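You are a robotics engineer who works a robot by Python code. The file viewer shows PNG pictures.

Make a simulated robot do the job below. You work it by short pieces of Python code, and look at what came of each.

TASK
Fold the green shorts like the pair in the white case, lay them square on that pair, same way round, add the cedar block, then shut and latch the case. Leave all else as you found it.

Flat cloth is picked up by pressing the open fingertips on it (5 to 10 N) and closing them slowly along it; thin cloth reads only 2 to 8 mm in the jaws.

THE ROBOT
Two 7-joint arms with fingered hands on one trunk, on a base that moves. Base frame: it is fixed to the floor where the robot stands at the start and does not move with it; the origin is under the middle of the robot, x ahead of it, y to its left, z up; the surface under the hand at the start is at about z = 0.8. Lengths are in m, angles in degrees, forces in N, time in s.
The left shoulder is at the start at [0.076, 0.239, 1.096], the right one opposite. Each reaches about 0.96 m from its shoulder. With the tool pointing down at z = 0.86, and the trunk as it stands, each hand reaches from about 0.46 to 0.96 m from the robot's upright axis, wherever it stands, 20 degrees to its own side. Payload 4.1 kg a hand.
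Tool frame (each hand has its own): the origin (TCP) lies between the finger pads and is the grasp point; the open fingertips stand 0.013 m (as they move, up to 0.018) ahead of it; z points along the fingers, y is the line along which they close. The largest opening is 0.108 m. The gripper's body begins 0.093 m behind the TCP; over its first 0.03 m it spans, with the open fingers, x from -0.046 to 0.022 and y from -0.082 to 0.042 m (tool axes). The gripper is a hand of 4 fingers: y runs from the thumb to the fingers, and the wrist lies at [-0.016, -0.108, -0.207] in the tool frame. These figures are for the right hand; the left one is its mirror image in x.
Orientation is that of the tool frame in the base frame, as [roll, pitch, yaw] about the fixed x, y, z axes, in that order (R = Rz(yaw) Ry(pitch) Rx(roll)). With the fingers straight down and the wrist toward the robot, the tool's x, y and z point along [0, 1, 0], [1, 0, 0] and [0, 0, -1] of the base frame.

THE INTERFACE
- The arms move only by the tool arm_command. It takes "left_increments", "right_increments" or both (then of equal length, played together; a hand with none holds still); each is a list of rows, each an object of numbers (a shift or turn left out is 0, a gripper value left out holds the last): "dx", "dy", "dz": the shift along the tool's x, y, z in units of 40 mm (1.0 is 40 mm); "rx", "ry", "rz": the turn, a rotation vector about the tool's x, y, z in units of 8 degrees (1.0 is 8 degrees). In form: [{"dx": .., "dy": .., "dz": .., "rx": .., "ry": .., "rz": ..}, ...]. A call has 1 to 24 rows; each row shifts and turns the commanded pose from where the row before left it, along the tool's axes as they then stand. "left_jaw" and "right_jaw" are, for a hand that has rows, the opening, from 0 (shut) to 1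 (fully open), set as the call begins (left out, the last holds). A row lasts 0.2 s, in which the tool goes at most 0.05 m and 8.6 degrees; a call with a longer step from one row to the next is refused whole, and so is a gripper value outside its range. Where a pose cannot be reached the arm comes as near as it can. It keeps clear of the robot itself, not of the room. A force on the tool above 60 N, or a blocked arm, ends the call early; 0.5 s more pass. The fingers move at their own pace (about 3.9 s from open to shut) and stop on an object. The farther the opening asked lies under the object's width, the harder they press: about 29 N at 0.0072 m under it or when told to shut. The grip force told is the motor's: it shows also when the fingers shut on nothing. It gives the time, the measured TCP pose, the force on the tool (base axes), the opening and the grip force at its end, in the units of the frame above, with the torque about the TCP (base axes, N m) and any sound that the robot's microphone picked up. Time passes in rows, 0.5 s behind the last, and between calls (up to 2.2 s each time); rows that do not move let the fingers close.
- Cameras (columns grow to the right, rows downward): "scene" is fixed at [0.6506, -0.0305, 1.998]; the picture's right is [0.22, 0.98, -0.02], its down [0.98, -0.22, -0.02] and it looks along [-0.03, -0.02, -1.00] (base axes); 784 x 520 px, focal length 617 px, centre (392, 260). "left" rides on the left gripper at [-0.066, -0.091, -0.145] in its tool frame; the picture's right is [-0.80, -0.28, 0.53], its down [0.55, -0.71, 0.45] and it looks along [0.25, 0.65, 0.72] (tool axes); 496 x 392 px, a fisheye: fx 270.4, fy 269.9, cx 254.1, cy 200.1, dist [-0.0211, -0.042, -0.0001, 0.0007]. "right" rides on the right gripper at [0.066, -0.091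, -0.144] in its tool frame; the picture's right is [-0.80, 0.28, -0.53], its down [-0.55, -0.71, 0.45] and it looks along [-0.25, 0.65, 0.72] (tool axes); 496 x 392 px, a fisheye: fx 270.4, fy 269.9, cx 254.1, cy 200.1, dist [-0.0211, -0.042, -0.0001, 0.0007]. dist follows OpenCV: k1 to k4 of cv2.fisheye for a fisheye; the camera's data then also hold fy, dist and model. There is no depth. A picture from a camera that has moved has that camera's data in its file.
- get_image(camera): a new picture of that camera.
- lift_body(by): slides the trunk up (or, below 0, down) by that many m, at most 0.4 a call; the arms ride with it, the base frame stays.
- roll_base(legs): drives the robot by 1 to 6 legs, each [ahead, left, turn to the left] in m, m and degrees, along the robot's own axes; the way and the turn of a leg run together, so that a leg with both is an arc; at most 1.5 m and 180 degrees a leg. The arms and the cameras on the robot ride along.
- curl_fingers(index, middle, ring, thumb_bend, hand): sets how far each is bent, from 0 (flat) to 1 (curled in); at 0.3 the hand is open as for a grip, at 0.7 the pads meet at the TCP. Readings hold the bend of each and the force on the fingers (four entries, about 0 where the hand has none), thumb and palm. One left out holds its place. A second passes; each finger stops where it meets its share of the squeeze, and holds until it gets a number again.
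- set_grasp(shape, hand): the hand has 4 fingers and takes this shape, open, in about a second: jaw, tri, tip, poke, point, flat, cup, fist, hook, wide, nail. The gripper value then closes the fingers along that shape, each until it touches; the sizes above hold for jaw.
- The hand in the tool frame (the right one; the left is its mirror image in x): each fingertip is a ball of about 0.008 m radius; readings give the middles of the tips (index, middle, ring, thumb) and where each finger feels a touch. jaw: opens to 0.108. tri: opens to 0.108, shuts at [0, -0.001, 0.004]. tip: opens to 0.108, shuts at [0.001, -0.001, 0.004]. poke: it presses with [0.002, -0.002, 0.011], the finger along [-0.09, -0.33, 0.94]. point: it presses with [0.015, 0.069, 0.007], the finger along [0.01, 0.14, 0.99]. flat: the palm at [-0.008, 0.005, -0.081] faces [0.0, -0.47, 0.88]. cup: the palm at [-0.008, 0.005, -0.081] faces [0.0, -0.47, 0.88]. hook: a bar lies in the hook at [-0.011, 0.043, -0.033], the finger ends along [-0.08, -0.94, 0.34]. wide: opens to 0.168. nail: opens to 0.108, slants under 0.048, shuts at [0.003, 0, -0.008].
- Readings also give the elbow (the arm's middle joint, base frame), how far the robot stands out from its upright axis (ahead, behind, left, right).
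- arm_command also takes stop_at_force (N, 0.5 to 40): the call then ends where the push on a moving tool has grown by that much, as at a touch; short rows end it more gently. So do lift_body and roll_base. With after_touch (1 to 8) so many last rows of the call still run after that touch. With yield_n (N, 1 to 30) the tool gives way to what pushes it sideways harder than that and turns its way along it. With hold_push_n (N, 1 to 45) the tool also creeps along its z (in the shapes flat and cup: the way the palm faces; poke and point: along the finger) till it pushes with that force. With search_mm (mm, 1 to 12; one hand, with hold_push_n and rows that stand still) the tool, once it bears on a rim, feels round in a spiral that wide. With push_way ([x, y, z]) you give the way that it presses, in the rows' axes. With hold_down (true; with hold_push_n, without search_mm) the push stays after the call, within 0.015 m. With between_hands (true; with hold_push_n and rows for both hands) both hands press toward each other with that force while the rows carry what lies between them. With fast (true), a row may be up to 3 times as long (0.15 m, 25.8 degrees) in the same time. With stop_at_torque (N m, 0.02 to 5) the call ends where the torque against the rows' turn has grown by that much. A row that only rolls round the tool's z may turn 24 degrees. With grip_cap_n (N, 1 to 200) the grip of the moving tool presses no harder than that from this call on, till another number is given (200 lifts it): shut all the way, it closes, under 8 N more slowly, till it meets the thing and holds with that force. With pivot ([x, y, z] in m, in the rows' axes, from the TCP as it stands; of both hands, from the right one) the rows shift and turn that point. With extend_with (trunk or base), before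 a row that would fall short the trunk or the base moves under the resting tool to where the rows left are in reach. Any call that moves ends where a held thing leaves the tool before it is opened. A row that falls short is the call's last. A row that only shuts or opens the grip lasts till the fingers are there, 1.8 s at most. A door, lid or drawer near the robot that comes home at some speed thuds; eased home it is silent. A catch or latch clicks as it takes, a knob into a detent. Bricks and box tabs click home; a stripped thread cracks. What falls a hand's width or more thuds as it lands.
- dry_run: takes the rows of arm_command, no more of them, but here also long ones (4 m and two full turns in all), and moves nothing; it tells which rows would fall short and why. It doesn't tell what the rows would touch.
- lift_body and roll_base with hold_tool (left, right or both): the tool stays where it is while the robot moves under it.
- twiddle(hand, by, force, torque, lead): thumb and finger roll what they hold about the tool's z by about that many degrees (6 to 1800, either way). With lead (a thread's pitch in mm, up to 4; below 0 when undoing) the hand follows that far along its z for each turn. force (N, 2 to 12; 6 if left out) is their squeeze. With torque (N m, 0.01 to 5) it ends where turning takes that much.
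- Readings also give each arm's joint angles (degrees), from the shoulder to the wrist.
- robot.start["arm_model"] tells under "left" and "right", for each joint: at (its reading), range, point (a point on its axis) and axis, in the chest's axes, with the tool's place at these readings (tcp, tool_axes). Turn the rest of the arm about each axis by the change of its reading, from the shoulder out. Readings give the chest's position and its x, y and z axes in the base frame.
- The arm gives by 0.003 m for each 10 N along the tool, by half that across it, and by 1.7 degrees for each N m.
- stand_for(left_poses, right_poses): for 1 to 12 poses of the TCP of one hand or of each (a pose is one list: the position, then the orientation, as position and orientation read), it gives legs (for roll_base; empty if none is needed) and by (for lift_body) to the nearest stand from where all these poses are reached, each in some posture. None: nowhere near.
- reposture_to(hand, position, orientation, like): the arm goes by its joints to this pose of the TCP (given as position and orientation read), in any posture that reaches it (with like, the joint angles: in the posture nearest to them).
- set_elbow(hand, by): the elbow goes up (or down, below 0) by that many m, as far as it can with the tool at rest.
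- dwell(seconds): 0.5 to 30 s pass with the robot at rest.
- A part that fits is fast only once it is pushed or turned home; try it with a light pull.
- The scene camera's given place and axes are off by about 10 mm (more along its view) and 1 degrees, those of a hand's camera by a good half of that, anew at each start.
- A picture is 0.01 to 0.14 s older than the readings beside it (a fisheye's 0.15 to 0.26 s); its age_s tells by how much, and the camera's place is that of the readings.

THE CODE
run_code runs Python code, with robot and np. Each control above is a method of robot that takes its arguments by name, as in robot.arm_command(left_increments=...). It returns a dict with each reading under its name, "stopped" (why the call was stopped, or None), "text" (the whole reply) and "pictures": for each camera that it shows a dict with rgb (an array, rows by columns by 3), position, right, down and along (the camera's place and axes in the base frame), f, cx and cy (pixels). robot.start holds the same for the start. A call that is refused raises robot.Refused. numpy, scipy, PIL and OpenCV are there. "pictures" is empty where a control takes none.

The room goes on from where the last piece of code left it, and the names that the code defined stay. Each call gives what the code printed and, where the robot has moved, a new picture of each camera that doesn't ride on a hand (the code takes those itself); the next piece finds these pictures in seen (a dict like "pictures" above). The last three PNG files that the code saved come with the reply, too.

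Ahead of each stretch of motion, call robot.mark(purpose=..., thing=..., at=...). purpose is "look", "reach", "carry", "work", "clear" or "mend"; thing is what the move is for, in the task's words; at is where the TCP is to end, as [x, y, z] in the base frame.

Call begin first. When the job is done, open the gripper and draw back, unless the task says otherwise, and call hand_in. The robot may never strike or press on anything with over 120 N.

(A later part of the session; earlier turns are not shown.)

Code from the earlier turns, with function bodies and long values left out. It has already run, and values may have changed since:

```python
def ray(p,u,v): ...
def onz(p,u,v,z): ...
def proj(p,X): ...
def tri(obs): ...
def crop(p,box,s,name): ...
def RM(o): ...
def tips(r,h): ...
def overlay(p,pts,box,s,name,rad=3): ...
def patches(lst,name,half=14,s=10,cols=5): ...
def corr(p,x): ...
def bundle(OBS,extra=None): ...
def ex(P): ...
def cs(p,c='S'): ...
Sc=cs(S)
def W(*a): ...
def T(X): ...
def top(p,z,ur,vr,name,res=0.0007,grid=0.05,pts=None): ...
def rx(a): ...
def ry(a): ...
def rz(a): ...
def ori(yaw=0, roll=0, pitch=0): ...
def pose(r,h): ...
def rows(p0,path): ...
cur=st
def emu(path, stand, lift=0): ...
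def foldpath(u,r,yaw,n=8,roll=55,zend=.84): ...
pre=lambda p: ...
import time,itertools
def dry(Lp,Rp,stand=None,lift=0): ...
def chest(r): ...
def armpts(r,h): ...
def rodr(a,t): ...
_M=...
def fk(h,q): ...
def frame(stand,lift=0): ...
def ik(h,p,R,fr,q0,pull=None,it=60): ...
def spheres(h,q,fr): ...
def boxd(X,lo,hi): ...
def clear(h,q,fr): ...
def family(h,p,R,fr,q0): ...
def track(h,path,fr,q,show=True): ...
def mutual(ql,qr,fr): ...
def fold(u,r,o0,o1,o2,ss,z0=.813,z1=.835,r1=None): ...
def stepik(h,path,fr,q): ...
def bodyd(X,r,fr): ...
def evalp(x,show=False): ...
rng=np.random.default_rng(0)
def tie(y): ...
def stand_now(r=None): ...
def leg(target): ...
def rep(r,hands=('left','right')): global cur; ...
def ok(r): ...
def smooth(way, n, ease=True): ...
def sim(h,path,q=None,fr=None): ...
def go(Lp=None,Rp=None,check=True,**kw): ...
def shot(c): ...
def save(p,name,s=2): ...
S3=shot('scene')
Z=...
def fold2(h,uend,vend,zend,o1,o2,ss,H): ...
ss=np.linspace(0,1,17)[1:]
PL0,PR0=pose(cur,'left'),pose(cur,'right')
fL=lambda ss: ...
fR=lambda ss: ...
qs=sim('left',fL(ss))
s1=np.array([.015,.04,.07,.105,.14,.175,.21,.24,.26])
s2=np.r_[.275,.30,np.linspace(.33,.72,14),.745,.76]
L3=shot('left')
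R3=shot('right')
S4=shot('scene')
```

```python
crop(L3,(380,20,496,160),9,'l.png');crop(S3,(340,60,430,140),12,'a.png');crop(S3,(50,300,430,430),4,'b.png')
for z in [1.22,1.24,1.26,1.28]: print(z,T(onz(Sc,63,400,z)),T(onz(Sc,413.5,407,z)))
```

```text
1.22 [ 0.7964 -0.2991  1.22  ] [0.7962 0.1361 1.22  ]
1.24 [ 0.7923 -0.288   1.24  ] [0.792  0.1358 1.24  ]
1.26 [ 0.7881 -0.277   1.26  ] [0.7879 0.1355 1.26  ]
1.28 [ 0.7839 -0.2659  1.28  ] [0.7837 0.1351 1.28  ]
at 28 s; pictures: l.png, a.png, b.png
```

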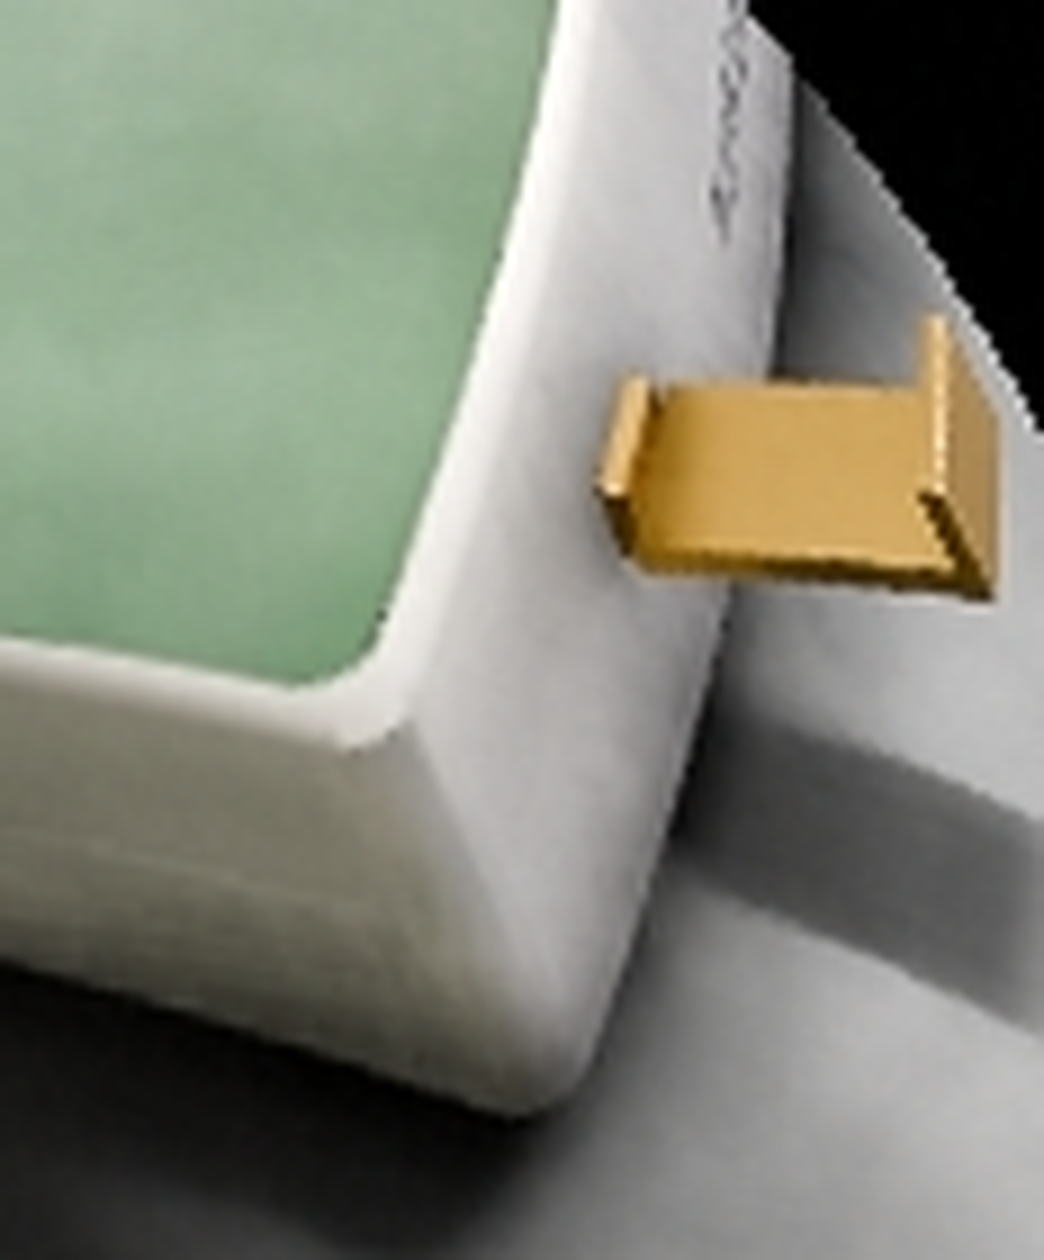

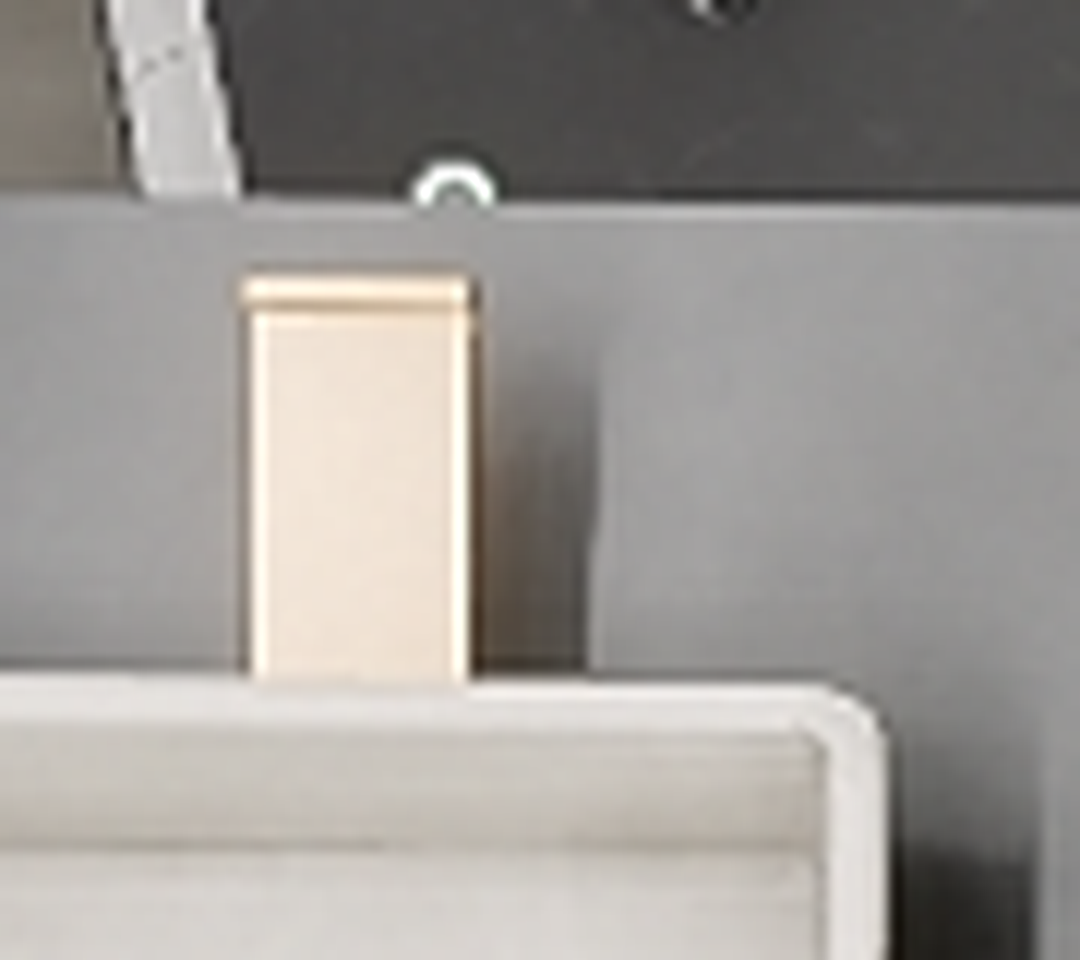

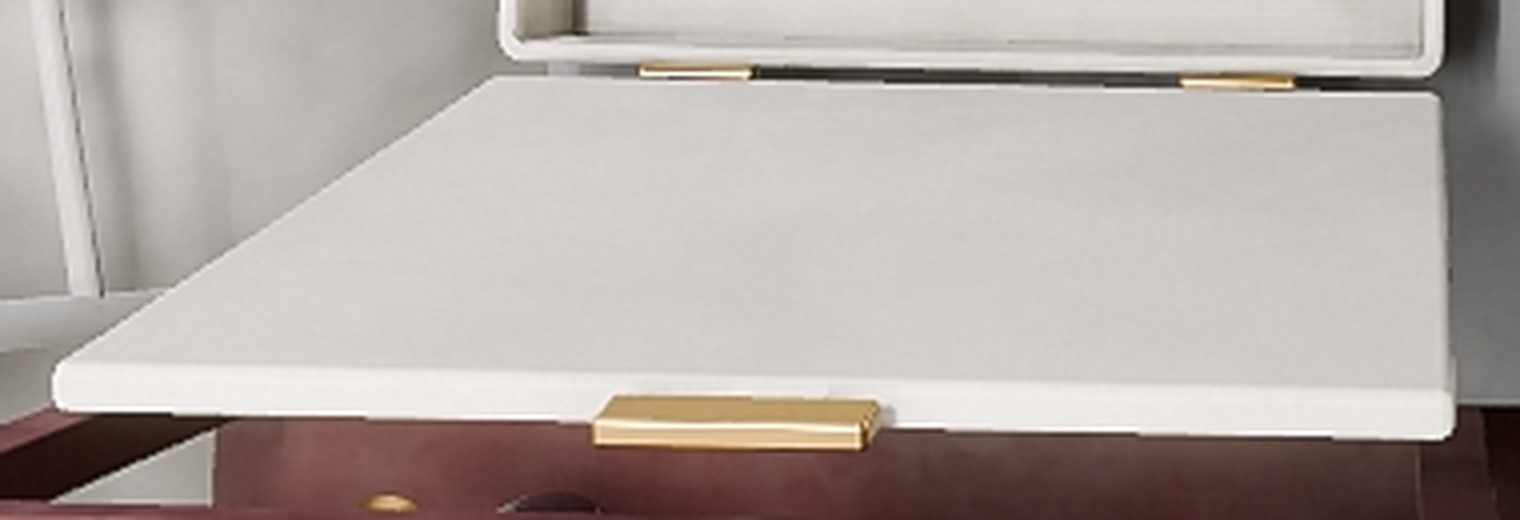

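```python
HINGE=np.array([.714,.887]);LIDANG=100.5
def lidd(X,ang=None):
    a=np.radians(LIDANG if ang is None else ang);e=np.array([-np.cos(a),np.sin(a)]);n=np.array([np.sin(a),np.cos(a)])
    Y=np.stack([(X[:,[0,2]]-HINGE)@e,X[:,1],(X[:,[0,2]]-HINGE)@n],1)
    return boxd(Y,(0,-.287,0),(.365,.136,.017))
def clear(h,q,fr):
    X,r=spheres(h,q,fr);f=lambda d:round(float((d-r).min()),3)
    return dict(wall=f(.855-X[:,1]),table=f(boxd(X,(.25,-.3,.76),(.87,.85,.8))),case=f(np.minimum(boxd(X,(.35,-.287,.8),(.72,.136,.888)),boxd(X,(.275,.03,.8),(.36,.07,.87)))),lid=f(lidd(X)),stand=f(np.minimum(boxd(X,(-.1,-.7,1.21),(.34,-.02,2)),np.hypot(X[:,0]-.23,X[:,1]+.35)-.03)))
for oe,re in [((-36,22,12),(-5,38,5)),((-36,32,15),(-5,50,15)),((-45,40,20),(0,55,25)),((-55,40,10),(10,55,20))]:
    Lp=smooth([pose(cur,'left'),(W(.368,.25,.85),ori(*oe))],10);Rp=smooth([pose(cur,'right'),(W(.757,.35,.855),ori(*re))],10)
    print(oe,re,dry(Lp,Rp));a=sim('left',Lp);b=sim('right',Rp);print(min(mutual(x_,y_,chest(cur)) for x_,y_ in zip(a,b)))
```

```text
(-36, 22, 12) (-5, 38, 5) {'every': ''}
sim left end q [ 70. -10. -96. 109.  25. -71.  43.] elbow [0.11 0.58 1.05] err 0.0002 {'wall': 0.16, 'table': 0.082, 'case': 0.067, 'lid': 0.32, 'stand': 0.278}
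sim right end q [  12.   93.  -39.  102. -154.   35.  -45.] elbow [ 0.55 -0.03  1.21] err 0.0002 {'wall': 0.454, 'table': 0.064, 'case': 0.092, 'lid': 0.068, 'stand': 0.026}
0.081
(-36, 32, 15) (-5, 50, 15) {'every': ''}
sim left end q [ 74. -13. -99. 108.  23. -76.  43.] elbow [0.13 0.57 1.07] err 0.0002 {'wall': 0.161, 'table': 0.08, 'case': 0.057, 'lid': 0.32, 'stand': 0.256}
sim right end q [ -14.   63.    6.  105. -164.   42.  -62.] elbow [ 0.46 -0.08  1.04] err 0.0327 {'wall': 0.455, 'table': 0.05, 'case': 0.057, 'lid': 0.076, 'stand': 0.013}
0.072
(-45, 40, 20) (0, 55, 25) {'every': ''}
sim left end q [ 78. -13. -99. 108.  28. -72.  34.] elbow [0.14 0.57 1.09] err 0.0002 {'wall': 0.161, 'table': 0.078, 'case': 0.051, 'lid': 0.32, 'stand': 0.256}
sim right end q [  -8.   21.   34.  105. -164.   34. -114.] elbow [0.31 0.03 0.85] err 0.0799 {'wall': 0.455, 'table': -0.008, 'case': -0.055, 'lid': 0.082, 'stand': 0.018}
0.045
(-55, 40, 10) (10, 55, 20) {'left ': "row 8, 9, 10 (row 8: the arm would meet the robot's body; short by 0.014 m and 4.0 degrees; no clear posture reaches the last pose from here; it does with the base -0.1 m ahead and 0.0 to the left; it does with the tool turned by [-13.0, -4.0, -6.0] degrees about the base axes; with extend_with the robot looks for a place from which the rows are in reach)"}
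sim left end q [ 83. -18. -94. 102.  47. -75.  23.] elbow [0.16 0.54 1.12] err 0.0002 {'wall': 0.161, 'table': 0.072, 'case': 0.041, 'lid': 0.308, 'stand': 0.227}
sim right end q [ -15.   38.   22.  100. -164.   20.  -99.] elbow [ 0.36 -0.05  0.92] err 0.0426 {'wall': 0.456, 'table': 0.044, 'case': -0.039, 'lid': 0.054, 'stand': 0.013}
0.052
at 28 s; pictures: scene
```

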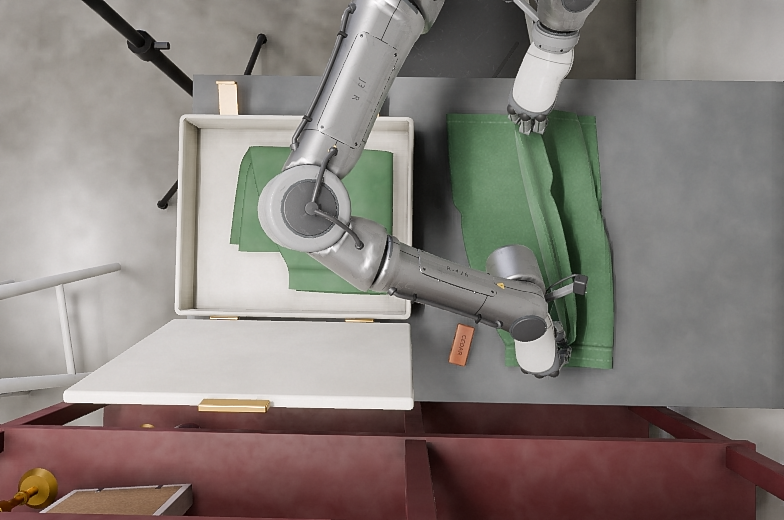

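```python
Lp=smooth([pose(cur,'left'),(W(.368,.275,.905),ori(-31,27,14)),(W(.370,.25,.852),ori(-38,34,16))],10)
Rp=smooth([pose(cur,'right'),(W(.757,.372,.885),ori(-2,42,7)),(W(.755,.358,.856),ori(-3,50,8))],10)
for q,e in family('right',*Rp[-1],chest(cur),[25,100,-55,102,-150,25,-35])[::3]: print(q.round(),round(e,3),spheres('right',q,chest(cur))[0][4].round(2),clear('right',q,chest(cur)))
robot.mark(purpose='work',thing='green shorts (fold the left half over the right)',at=W(.37,.25,.852).tolist())
r=go(Lp,Rp)
L4=shot('left');R4=shot('right');save(L4,'l.png');save(R4,'r.png');S4=shot('scene');top(S4,.805,(.28,.85),(.15,.6),'a.png',res=.0006,grid=.05);
```

```text
[  20.    2.   73.  101. -150.   69. -172.] 0.0 [0.31 0.24 0.85] {'wall': 0.522, 'table': -0.019, 'case': 0.002, 'lid': 0.058, 'stand': 0.106}
[   8.   10.   58.  100. -146.   62. -157.] 0.0 [0.32 0.15 0.84] {'wall': 0.522, 'table': -0.019, 'case': -0.028, 'lid': 0.048, 'stand': 0.102}
[  -5.   28.   37.   98. -142.   49. -132.] 0.0 [0.36 0.02 0.87] {'wall': 0.522, 'table': 0.011, 'case': -0.058, 'lid': 0.036, 'stand': 0.097}
[ -13.   48.   20.   98. -144.   38. -103.] 0.0 [ 0.42 -0.06  0.96] {'wall': 0.522, 'table': 0.054, 'case': 0.002, 'lid': 0.033, 'stand': 0.066}
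[ -14.   67.    5.  100. -155.   33.  -71.] 0.0 [ 0.47 -0.08  1.06] {'wall': 0.521, 'table': 0.054, 'case': 0.053, 'lid': 0.047, 'stand': 0.032}
[ -11.   77.   -7.  102. -164.   32.  -50.] 0.0 [ 0.5  -0.08  1.11] {'wall': 0.521, 'table': 0.053, 'case': 0.053, 'lid': 0.064, 'stand': 0.013}
[ -11.   77.   -7.  102. -164.   32.  -50.] 0.0 [ 0.5  -0.08  1.11] {'wall': 0.521, 'table': 0.053, 'case': 0.053, 'lid': 0.064, 'stand': 0.013}
[ -11.   77.   -7.  102. -164.   32.  -50.] 0.0 [ 0.5  -0.08  1.11] {'wall': 0.521, 'table': 0.053, 'case': 0.053, 'lid': 0.064, 'stand': 0.013}
[ -11.   77.   -7.  102. -164.   32.  -50.] 0.0 [ 0.5  -0.08  1.11] {'wall': 0.521, 'table': 0.053, 'case': 0.053, 'lid': 0.064, 'stand': 0.013}
[ -11.   77.   -7.  102. -164.   32.  -50.] 0.0 [ 0.5  -0.08  1.11] {'wall': 0.521, 'table': 0.053, 'case': 0.053, 'lid': 0.064, 'stand': 0.013}
t 30.3 stopped: None stand [-0.044  0.211 56.85 ] chest z 1.2075
left [0.3708 0.2501 0.8517] q [78.4, -13.5, -99.9, 108.0, 25.5, -73.4, 44.2] elbow [0.14 0.57 1.09] F [ 4.2  3.5 -2.5] gap 0.0 grip 29.0 [0.0, 0.0, 0.2, 0.0, 0.0, 0.0] {'wall': 0.232, 'table': 0.081, 'case': 0.053, 'lid': 0.318, 'stand': 0.251}
right [0.7544 0.3569 0.8558] q [-11.9, 77.6, -6.4, 102.1, -163.9, 31.4, -49.7] elbow [ 0.5  -0.08  1.12] F [-3.9 -1.  -1.5] gap 0.0 grip 28.6 [0.1, 0.0, 0.0, 0.0, 0.1, 0.1] {'wall': 0.526, 'table': 0.055, 'case': 0.051, 'lid': 0.062, 'stand': 0.01}
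  > left joints allow a turn about the tool's z of: [20.0, 0.0]
  > right joints allow a turn about the tool's z of: [360.0, -150.0]
  > stops so far: 1
at 30 s; pictures: scene, l.png, r.png, a.png
```

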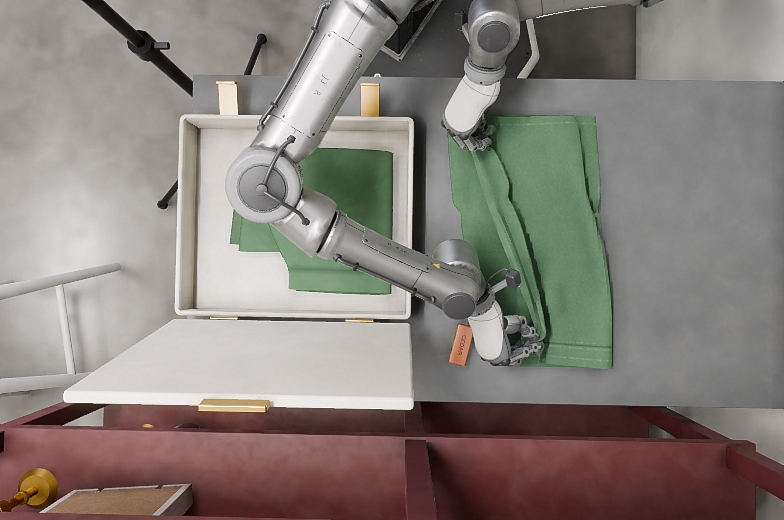

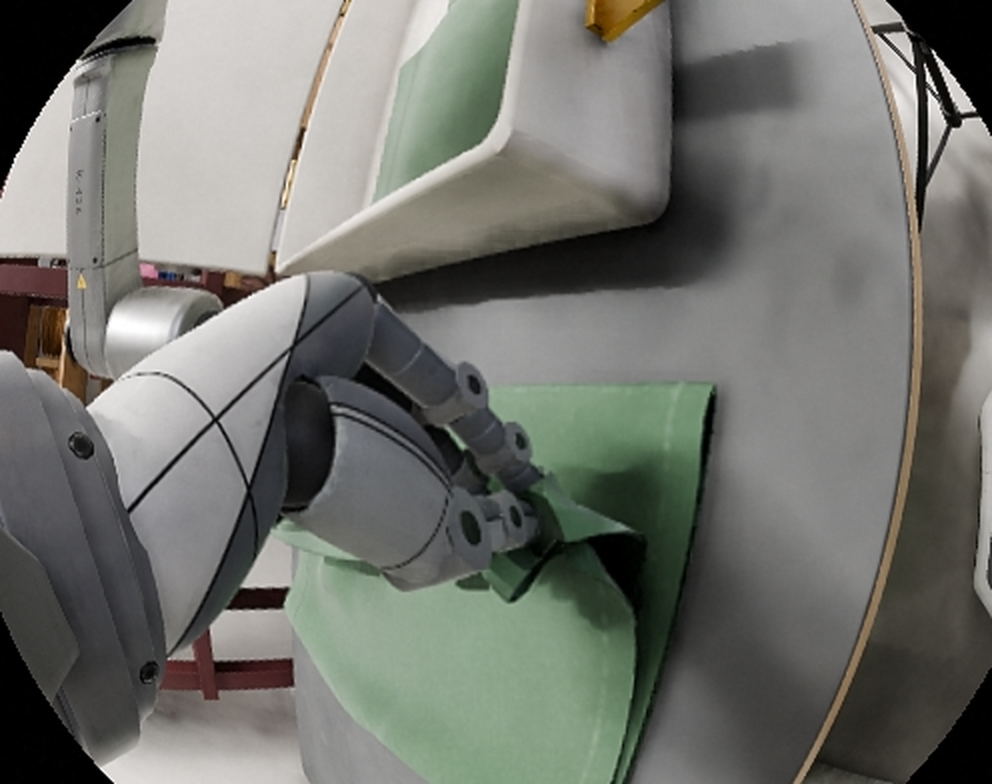

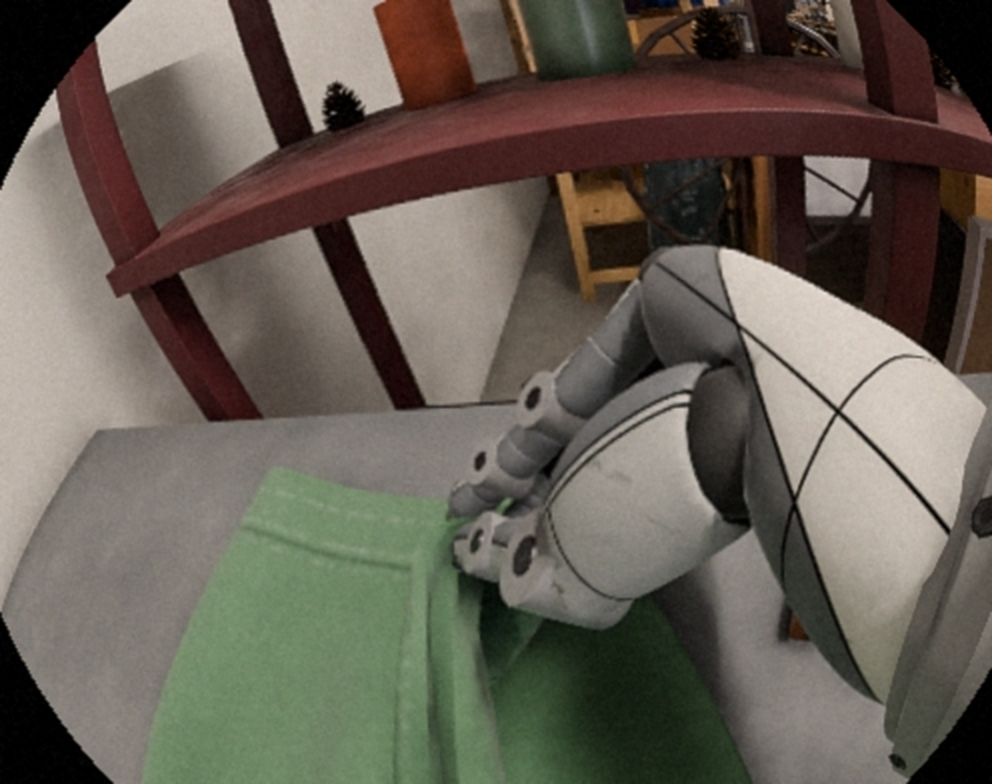

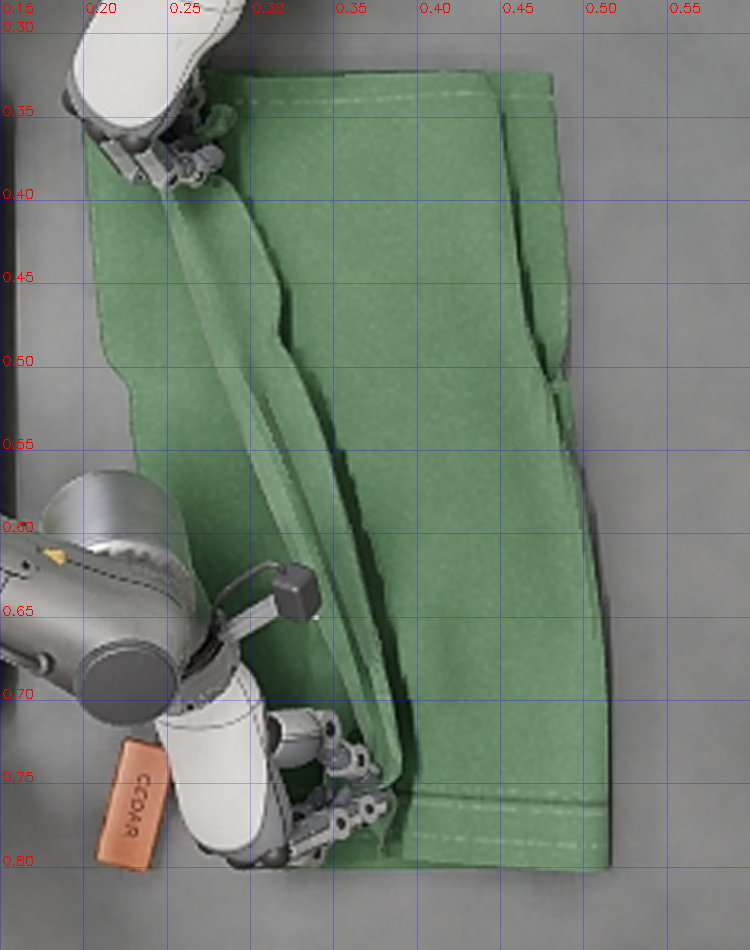

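```python
robot.mark(purpose='clear',thing='green shorts',at=cur['left_position'])
rep(robot.arm_command(left_increments=Z(6),right_increments=Z(6),left_jaw=.42,right_jaw=.42))
L4=shot('left');R4=shot('right');save(L4,'l.png');save(R4,'r.png');S4=shot('scene');top(S4,.805,(.28,.85),(.15,.6),'a.png',res=.0006,grid=.05);
```

```text
t 32.9 stopped: None stand [-0.044  0.211 56.85 ] chest z 1.2075
left [0.3711 0.2504 0.8517] q [78.4, -13.5, -99.8, 108.0, 25.6, -73.3, 44.0] elbow [0.14 0.57 1.09] F [-0.5  1.6 -1.5] gap 0.0468 grip 0.0 [0.0, 0.0, 0.0, 0.1, 0.1, 0.0] {'wall': 0.232, 'table': 0.082, 'case': 0.053, 'lid': 0.318, 'stand': 0.251}
right [0.7546 0.3568 0.8562] q [-12.0, 77.6, -6.4, 102.1, -163.7, 31.3, -49.8] elbow [ 0.5  -0.08  1.12] F [-0.7  0.4 -1.3] gap 0.0449 grip 0.0 [0.0, 0.0, 0.0, 0.1, 0.0, 0.0] {'wall': 0.526, 'table': 0.054, 'case': 0.051, 'lid': 0.061, 'stand': 0.009}
  > left joints allow a turn about the tool's z of: [20.0, 0.0]
  > right joints allow a turn about the tool's z of: [360.0, -150.0]
  > stops so far: 1
at 33 s; pictures: scene, l.png, r.png, a.png
```

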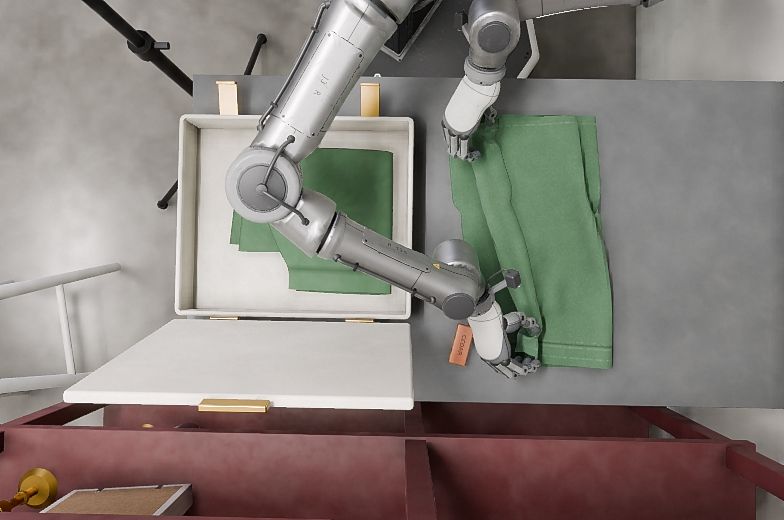

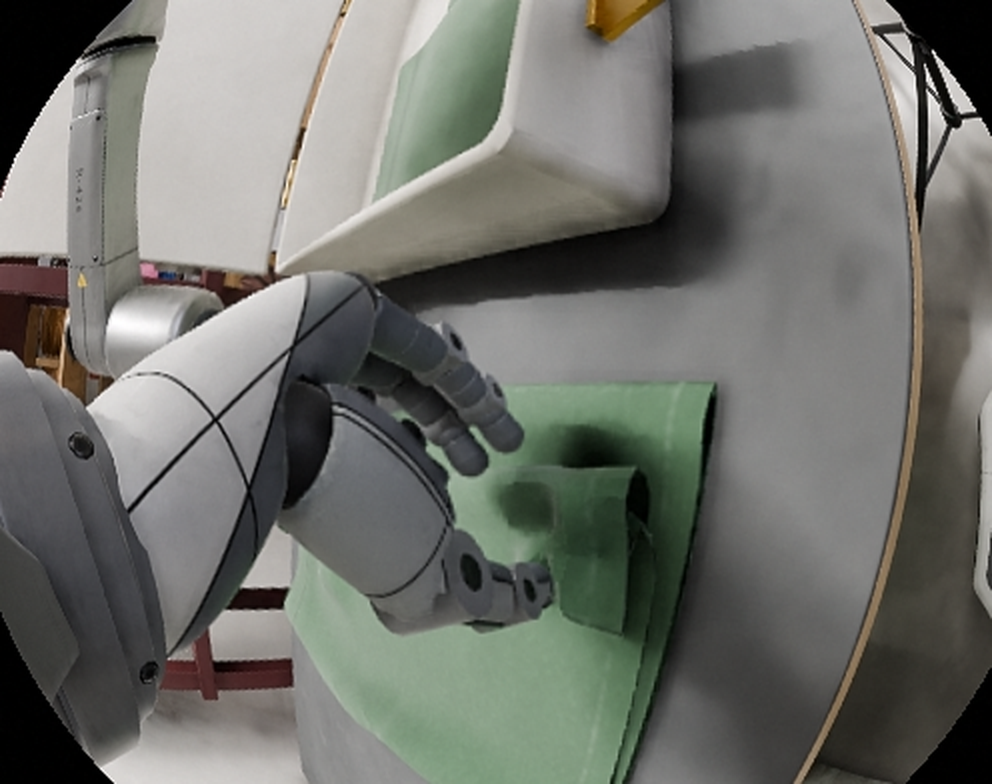

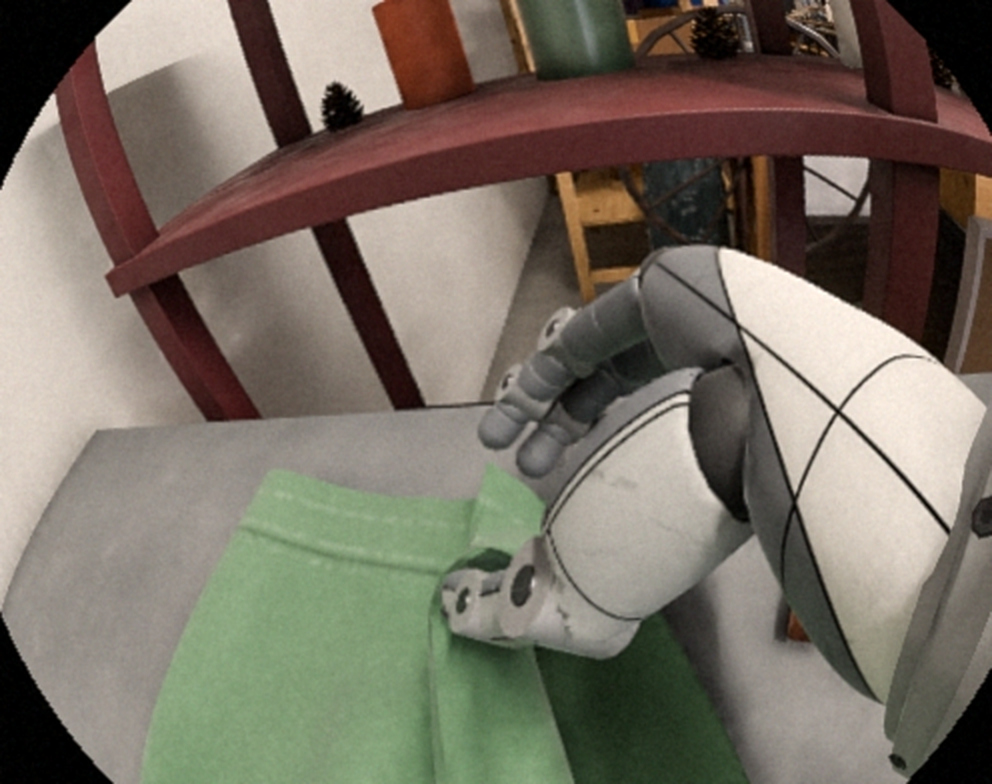

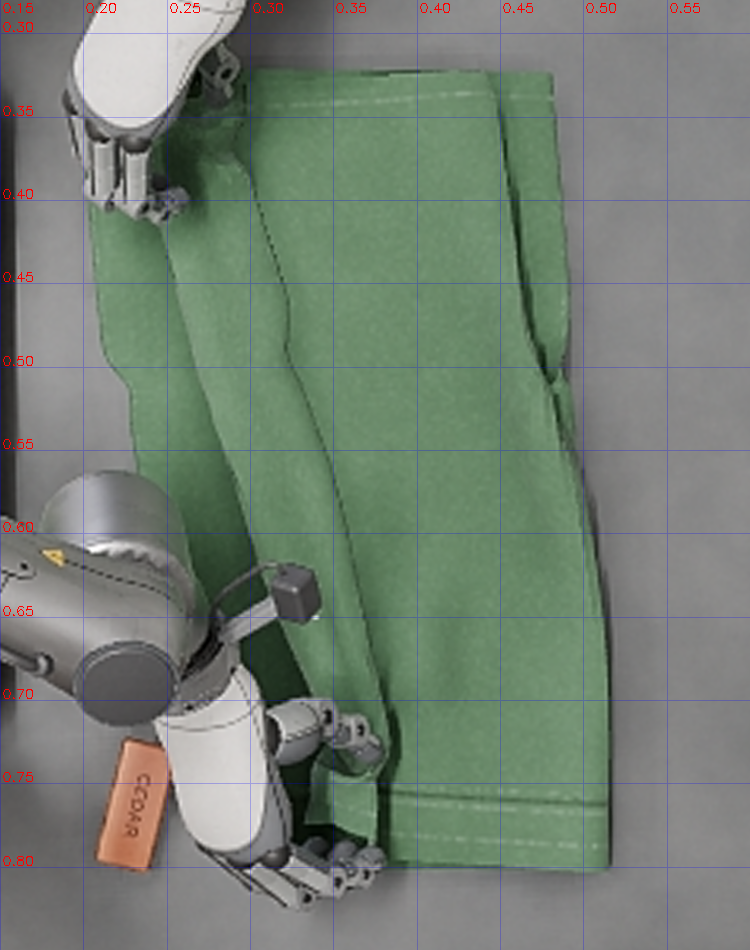

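```python
def step2(dv,pc=60,pe=20):
    return [(W(.52,.25+dv,.82),ori(0,0,0)),(W(.53,.25+dv,1.0),ori(0,0,30)),(W(.56,.24+dv,1.19),ori(0,0,pc)),(W(.6,.05+dv,1.19),ori(0,0,pc)),(W(.64,-.15+dv,1.19),ori(0,0,pc)),(W(.62,-.15+dv,1.08),ori(0,0,pc)),(W(.5,-.15+dv,.95),ori(0,0,45)),(W(.41,-.15+dv,.86),ori(0,0,pe))]
def evalB(x,show=False):
    f=frame(tuple(x[:3]),x[3]);h=lambda m,w:np.maximum(0,1-m/w)**2
    Rp=[(W(.56,.375,.82),ori(12))]+step2(0,x[6]);Lp=[(W(.5,.55,.92),ori(0))]+step2(.21,x[6])
    q0,_=ik('left',*Lp[0],f,[35,x[4],-15,90,8,-90,8],pull=lambda q:np.array([0,x[4]-q[1],0,0,0,0,0]),it=28)
    q1,_=ik('right',*Rp[0],f,[35,x[5],-15,90,8,-90,8],pull=lambda q:np.array([0,x[5]-q[1],0,0,0,0,0]),it=28)
    la,e1=stepik('left',Lp,f,q0);ra,e2=stepik('right',Rp,f,q1);cost=300*sum(e1+e2)
    for ql,qr in zip(la,ra):
        sp={}
        for hh,q in(('left',ql),('right',qr)):
            rg=_M[hh][5];m=np.minimum(q-rg[:,0],rg[:,1]-q);cost+=h(m,np.array([15,10,15,20,15,12,15])).sum()*2+h(abs(q[5]),15)
            X,r=spheres(hh,q,f);sp[hh]=(X,r);c=clear(hh,q,f)
            cost+=3*h(c['wall'],.09)+2*h(bodyd(X,r,f),.06)+3*h(c['stand'],.07)+2*h((boxd(X[:12],(.25,-.3,.76),(.87,.85,.89))-r[:12]).min(),.04)
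        if show: print(ql.round(),qr.round(),mutual(ql,qr,f),clear('left',ql,f)['wall'],clear('right',qr,f)['stand'],bodyd(*sp['left'],f).round(2),sp['right'][0][4].round(2),sp['left'][0][4].round(2))
    return float(cost+(max(0,-x[0]-.08)/.15)**2+((x[6]-55)/40)**2)
for hh,q in (('right',[35,20,-15,90,8,-90,8]),('left',[35,20,-15,90,8,-90,8])): print(fk(hh,q)[0].round(3),fk(hh,q)[1].round(2))
x=np.array([-.15,.25,0,.03,20,20,60.]);sg=np.array([.02,.03,5,.03,6,6,5]);best=evalB(x);t0=time.time()
while time.time()-t0<60:
    y=x+sg*rng.normal(size=7)*(rng.random(7)<.5);c=evalB(y)
    if c<best: best,x=c,y
print(best,x.round(3));evalB(x,True);xB=x
```

```text
[ 0.714 -0.303 -0.341] [[-0.15  0.99 -0.06]
 [ 0.95  0.12 -0.3 ]
 [-0.29 -0.1  -0.95]]
[ 0.714  0.301 -0.341] [[ 0.15  0.99 -0.06]
 [ 0.95 -0.12  0.3 ]
 [ 0.29 -0.1  -0.95]]
8.702931251998637 [-0.272  0.26  -1.862  0.029 74.069 30.96  64.063]
[ 53.  51. -39.  94.  47. -79.  44.] [ 83.  -9. -62.  19.  49. -51.  38.] 0.056 0.056 0.059 0.28 [0.15 0.19 1.06] [0.11 0.73 1.02]
[ 52.  39. -47.  86.  35. -72.  50.] [ 60.   9. -44.  67.  20. -78.  51.] 0.034 0.123 0.065 0.25 [0.15 0.03 0.95] [0.13 0.66 0.97]
[ 51.  46. -42. 104.  13. -69.  61.] [ 61.  15. -45.  87.  -1. -78.  60.] 0.034 0.082 0.064 0.27 [ 0.16 -0.01  0.97] [0.12 0.7  0.99]
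[ 55.  43. -36.  98. -17. -53.  70.] [ 67.  19. -45.  84. -26. -61.  71.] 0.034 0.1 0.051 0.27 [ 0.17 -0.02  1.01] [0.14 0.68 1.  ]
[ 69.  21. -45.  77. -27. -58.  74.] [ 60.  37. -37.  85. -18. -44.  70.] 0.034 0.261 0.01 0.23 [ 0.14 -0.14  1.01] [0.19 0.52 1.03]
[ 92.  -7. -54.  19. -35. -44.  99.] [ 58.  48. -32.  67. -10. -18.  70.] 0.034 0.309 0.016 0.17 [ 0.1  -0.21  1.04] [0.16 0.29 1.12]
[ 80.  -6. -57.  29. -43. -51. 105.] [ 45.  39. -19.  69. -26. -12.  71.] 0.034 0.307 0.07 0.17 [ 0.08 -0.19  0.95] [0.16 0.32 1.05]
[ 59.  -6. -52.  63. -34. -70.  78.] [ 31.  60. -36.  97.  -9. -31.  77.] 0.034 0.305 0.075 0.14 [-0.03 -0.29  0.97] [0.13 0.36 0.93]
[ 50. -12. -47.  74. -20. -85.  64.] [ 35.  74. -52. 110.  19. -42.  72.] 0.034 0.304 0.061 0.11 [-0.06 -0.33  1.05] [0.08 0.35 0.89]
at 33 s; pictures: none, as the robot has not moved
```

```python
def evalB(x,show=False):
    f=frame(tuple(x[:3]),x[3]);g=frame((x[0]+x[7],x[1]+x[8],x[2]),x[3]);h=lambda m,w:np.maximum(0,1-m/w)**2;pc=x[6]
    def up(dv): return [(W(.52,.25+dv,.82),ori(0,0,0)),(W(.54,.25+dv,1.0),ori(0,0,30)),(W(x[9],.25+dv,1.18),ori(0,0,pc))]
    def dn(dv): return [(W(x[9]+x[7],.25+x[8]+dv,1.18),ori(0,0,pc)),(W(.65,-.15+dv,1.16),ori(0,0,pc)),(W(.62,-.15+dv,1.08),ori(0,0,pc-5)),(W(.5,-.15+dv,.95),ori(0,0,35)),(W(.41,-.15+dv,.86),ori(0,0,15))]
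    Rp=[(W(.56,.375,.82),ori(12))]+up(0);Lp=[(W(.46,.58,.92),ori(0))]+up(.21)
    q0,_=ik('left',*Lp[0],f,[35,x[4],-15,90,8,-90,8],pull=lambda q:np.array([0,x[4]-q[1],0,0,0,0,0]),it=28)
    q1,_=ik('right',*Rp[0],f,[35,x[5],-15,90,8,-90,8],pull=lambda q:np.array([0,x[5]-q[1],0,0,0,0,0]),it=28)
    la,e1=stepik('left',Lp,f,q0);ra,e2=stepik('right',Rp,f,q1);lb,e3=stepik('left',dn(.21),g,la[-1]);rb,e4=stepik('right',dn(0),g,ra[-1]);cost=300*sum(e1+e2+e3+e4)
    for ql,qr,ff in [(a,b,f) for a,b in zip(la,ra)]+[(a,b,g) for a,b in zip(lb,rb)]:
        sp={}
        for hh,q in(('left',ql),('right',qr)):
            rg=_M[hh][5];m=np.minimum(q-rg[:,0],rg[:,1]-q);cost+=h(m,np.array([15,10,15,20,15,12,15])).sum()*2+h(abs(q[5]),15)
            X,r=spheres(hh,q,ff);sp[hh]=(X,r);c=clear(hh,q,ff)
            cost+=3*h(c['wall'],.09)+2*h(bodyd(X,r,ff),.06)+3*h(c['stand'],.06)+2*h((boxd(X[:12],(.25,-.3,.76),(.87,.85,.89))-r[:12]).min(),.04)
        if show: print(ql.round(),qr.round(),mutual(ql,qr,ff),clear('left',ql,ff)['wall'],clear('right',qr,ff)['stand'],bodyd(*sp['left'],ff).round(2),sp['right'][0][4].round(2),sp['left'][0][4].round(2))
    return float(cost+(max(0,-x[0]-.08)/.1)**2+(max(0,-x[0]-x[7]-.08)/.1)**2+((x[6]-55)/40)**2+(x[8]/.5)**2+(max(0,x[9]+x[7]-.64)/.01)**2+(max(0,x[9]-.66)/.02)**2)
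x=np.array([-.15,.3,0,0,15,10,65.,0,-.22,.62]);sg=np.array([.02,.03,5,.03,6,6,5,.02,.03,.02]);best=evalB(x);t0=time.time()
while time.time()-t0<80:
    y=x+sg*rng.normal(size=10)*(rng.random(10)<.4);c=evalB(y)
    if c<best: best,x=c,y
print(best,x.round(3));evalB(x,True);xB=x
```

```text
10.348969961506103 [-0.3    0.334 -1.546  0.041 37.264 28.494 66.724  0.032 -0.157  0.409]
[ 46.  30. -18.  94.  27. -94.  31.] [ 78.  -4. -45.  21.  37. -51.  29.] 0.085 0.064 0.113 0.23 [0.14 0.23 1.06] [0.09 0.7  0.94]
[ 51.  17. -29.  71.  18. -77.  37.] [ 57.  11. -36.  64.  19. -74.  42.] 0.034 0.161 0.104 0.2 [0.12 0.08 0.95] [0.11 0.61 0.93]
[ 51.  22. -28.  90.   1. -71.  44.] [ 56.  17. -35.  84.  -0. -70.  50.] 0.034 0.13 0.097 0.21 [0.12 0.05 0.96] [0.11 0.64 0.94]
[ 43.  25. -29. 119. -28. -67.  51.] [ 50.  22. -38. 114. -31. -70.  57.] 0.034 0.098 0.098 0.21 [0.09 0.01 0.93] [0.08 0.67 0.91]
[ 43.  25. -29. 119. -28. -67.  51.] [ 50.  22. -38. 114. -31. -70.  57.] 0.034 0.255 0.05 0.21 [ 0.12 -0.15  0.93] [0.11 0.51 0.91]
[ 75.  -0. -36.  41. -54. -44.  90.] [ 53.  34. -21.  69. -24. -20.  66.] 0.034 0.39 0.047 0.19 [ 0.13 -0.22  0.99] [0.18 0.29 1.05]
[ 65.  -2. -36.  51. -53. -48.  85.] [ 45.  35. -23.  77. -24. -24.  67.] 0.034 0.388 0.052 0.17 [ 0.09 -0.24  0.95] [0.16 0.3  0.99]
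[ 48.  -9. -33.  76. -33. -69.  53.] [ 37.  54. -39. 104.   6. -50.  64.] 0.034 0.387 0.048 0.12 [ 0.02 -0.34  0.98] [0.09 0.29 0.89]
[ 38. -14. -32.  85. -26. -85.  44.] [ 34.  60. -44. 115.  22. -61.  62.] 0.034 0.386 0.056 0.08 [-0.02 -0.37  0.99] [0.04 0.27 0.86]
at 33 s; pictures: none, as the robot has not moved
```

```python
def armclear(h,q,fr):
    X,r=spheres(h,q,fr);X,r=X[:12],r[:12];f=lambda d:round(float((d-r).min()),2)
    return f(np.minimum(boxd(X,(.25,-.3,.76),(.87,.85,.8)),boxd(X,(.28,-.287,.8),(.72,.136,.888))))
def showB(B,C,lift,j2l,j2r,pc=60,uc=.6):
    f=frame(B,lift);g=frame(C,lift);du,dv_=C[0]-B[0],C[1]-B[1]
    def up(dv): return [(W(.52,.25+dv,.82),ori(0,0,0)),(W(.54,.25+dv,1.0),ori(0,0,30)),(W(uc,.25+dv,1.18),ori(0,0,pc))]
    def dn(dv): return [(W(uc+du,.25+dv_+dv,1.18),ori(0,0,pc)),(W(.65,-.15+dv,1.16),ori(0,0,pc)),(W(.62,-.15+dv,1.08),ori(0,0,pc-5)),(W(.5,-.15+dv,.95),ori(0,0,35)),(W(.41,-.15+dv,.86),ori(0,0,15))]
    Rp=[(W(.56,.375,.82),ori(12))]+up(0);Lp=[(W(.46,.58,.92),ori(0))]+up(.21)
    ql,_=ik('left',*Lp[0],f,[35,j2l,-15,90,8,-90,8],pull=lambda q:np.array([0,j2l-q[1],0,0,0,0,0]))
    qr,_=ik('right',*Rp[0],f,[35,j2r,-15,90,8,-90,8],pull=lambda q:np.array([0,j2r-q[1],0,0,0,0,0]))
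    print('B',B,'C',C,lift)
    for a,b,ff in [(a,b,f) for a,b in zip(Lp,Rp)]+[(a,b,g) for a,b in zip(dn(.21),dn(0))]:
        ql,e1=ik('left',*a,ff,ql);qr,e2=ik('right',*b,ff,qr)
        print(ql.round(),qr.round(),round(e1+e2,3),'wall',clear('left',ql,ff)['wall'],'stand',clear('right',qr,ff)['stand'],'tab',armclear('left',ql,ff),armclear('right',qr,ff),'body',bodyd(*spheres('left',ql,ff),ff).round(2),spheres('right',qr,ff)[0][4].round(2))
showB((-.18,.32,0),(-.18,.12,0),.03,25,20)
showB((-.18,.30,-10),(-.18,.18,-10),.06,25,20)
```

```text
B (-0.18, 0.32, 0) C (-0.18, 0.12, 0) 0.03
[  36.   25.  -10.  118.   22. -111.   29.] [ 61.  15. -57.  80.  29. -77.  57.] 0.0 wall 0.075 stand 0.069 tab 0.06 0.01 body 0.2 [0.25 0.07 0.96]
[ 37.  15. -24. 100.  10. -94.  36.] [ 51.  28. -53. 100.  25. -88.  65.] 0.0 wall 0.15 stand 0.07 tab 0.04 0.01 body 0.16 [ 0.22 -0.03  0.93]
[ 41.  18. -25. 114.  -4. -87.  39.] [ 57.  34. -53. 113.   5. -88.  70.] 0.0 wall 0.134 stand 0.069 tab 0.04 0.04 body 0.18 [ 0.24 -0.05  0.98]
[ 51.  20. -22. 106. -18. -64.  43.] [ 66.  35. -52. 104. -15. -73.  75.] 0.0 wall 0.135 stand 0.062 tab 0.06 0.08 body 0.21 [ 0.26 -0.05  1.04]
[ 51.  20. -22. 106. -18. -64.  43.] [ 66.  35. -52. 104. -15. -73.  75.] 0.0 wall 0.335 stand 0.007 tab 0.06 0.08 body 0.21 [ 0.26 -0.25  1.04]
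[ 63.   1. -31.  76. -37. -59.  58.] [ 55.  54. -43.  98. -11. -47.  79.] 0.0 wall 0.443 stand -0.037 tab 0.09 0.13 body 0.17 [ 0.18 -0.37  1.04]
[ 54.  -0. -34.  82. -38. -62.  57.] [ 47.  55. -44. 104. -13. -50.  81.] 0.0 wall 0.442 stand -0.044 tab 0.05 0.09 body 0.15 [ 0.15 -0.39  1.01]
[ 38.  -5. -39. 100. -33. -81.  46.] [ 36.  63. -48. 124.  -1. -64.  79.] 0.0 wall 0.44 stand -0.014 tab 0.02 0.07 body 0.09 [ 0.09 -0.43  1.  ]
[ 28. -10. -41. 106. -27. -96.  41.] [ 32.  67. -52. 133.  14. -72.  78.] 0.0 wall 0.44 stand 0.015 tab 0.06 0.07 body 0.05 [ 0.06 -0.45  1.01]
B (-0.18, 0.3, -10) C (-0.18, 0.18, -10) 0.06
[  24.   25.    6.  124.   18. -112.   20.] [ 75.   4. -78.  63.  42. -60.  64.] 0.0 wall 0.121 stand 0.029 tab 0.06 0.1 body 0.19 [0.24 0.08 1.06]
[ 26.  16.  -9. 106.   5. -94.  27.] [ 68.  21. -77.  88.  35. -72.  77.] 0.0 wall 0.192 stand 0.03 tab 0.03 0.07 body 0.15 [ 0.22 -0.05  1.04]
[ 29.  19. -10. 122.  -6. -86.  29.] [ 74.  28. -76. 103.  10. -78.  88.] 0.0 wall 0.181 stand 0.013 tab 0.04 0.14 body 0.16 [ 0.22 -0.08  1.09]
[ 39.  21.  -7. 115. -17. -63.  32.] [ 81.  29. -74.  94. -13. -71.  95.] 0.0 wall 0.184 stand -0.029 tab 0.04 0.18 body 0.19 [ 0.23 -0.07  1.14]
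[ 39.  21.  -7. 115. -17. -63.  32.] [ 81.  29. -74.  94. -13. -71.  95.] 0.0 wall 0.304 stand -0.029 tab 0.04 0.18 body 0.19 [ 0.23 -0.19  1.14]
[ 56.  -2. -20.  78. -48. -57.  53.] [ 69.  54. -67.  85. -22. -36. 106.] 0.0 wall 0.401 stand -0.035 tab 0.07 0.18 body 0.16 [ 0.14 -0.34  1.13]
[ 47.  -4. -23.  82. -50. -59.  53.] [ 63.  55. -69.  91. -23. -39. 106.] 0.0 wall 0.4 stand -0.041 tab 0.03 0.12 body 0.13 [ 0.11 -0.36  1.1 ]
[ 30. -13. -28.  97. -46. -74.  42.] [ 59.  65. -79. 112.  -8. -49.  99.] 0.0 wall 0.398 stand -0.003 tab 0.04 0.07 body 0.05 [ 0.06 -0.4   1.11]
[ 20. -19. -30. 102. -42. -87.  35.] [ 60.  69. -87. 122.   9. -52.  93.] 0.0 wall 0.397 stand -0.008 tab 0.07 0.07 body 0.0 [ 0.04 -0.41  1.12]
at 33 s; pictures: none, as the robot has not moved
```

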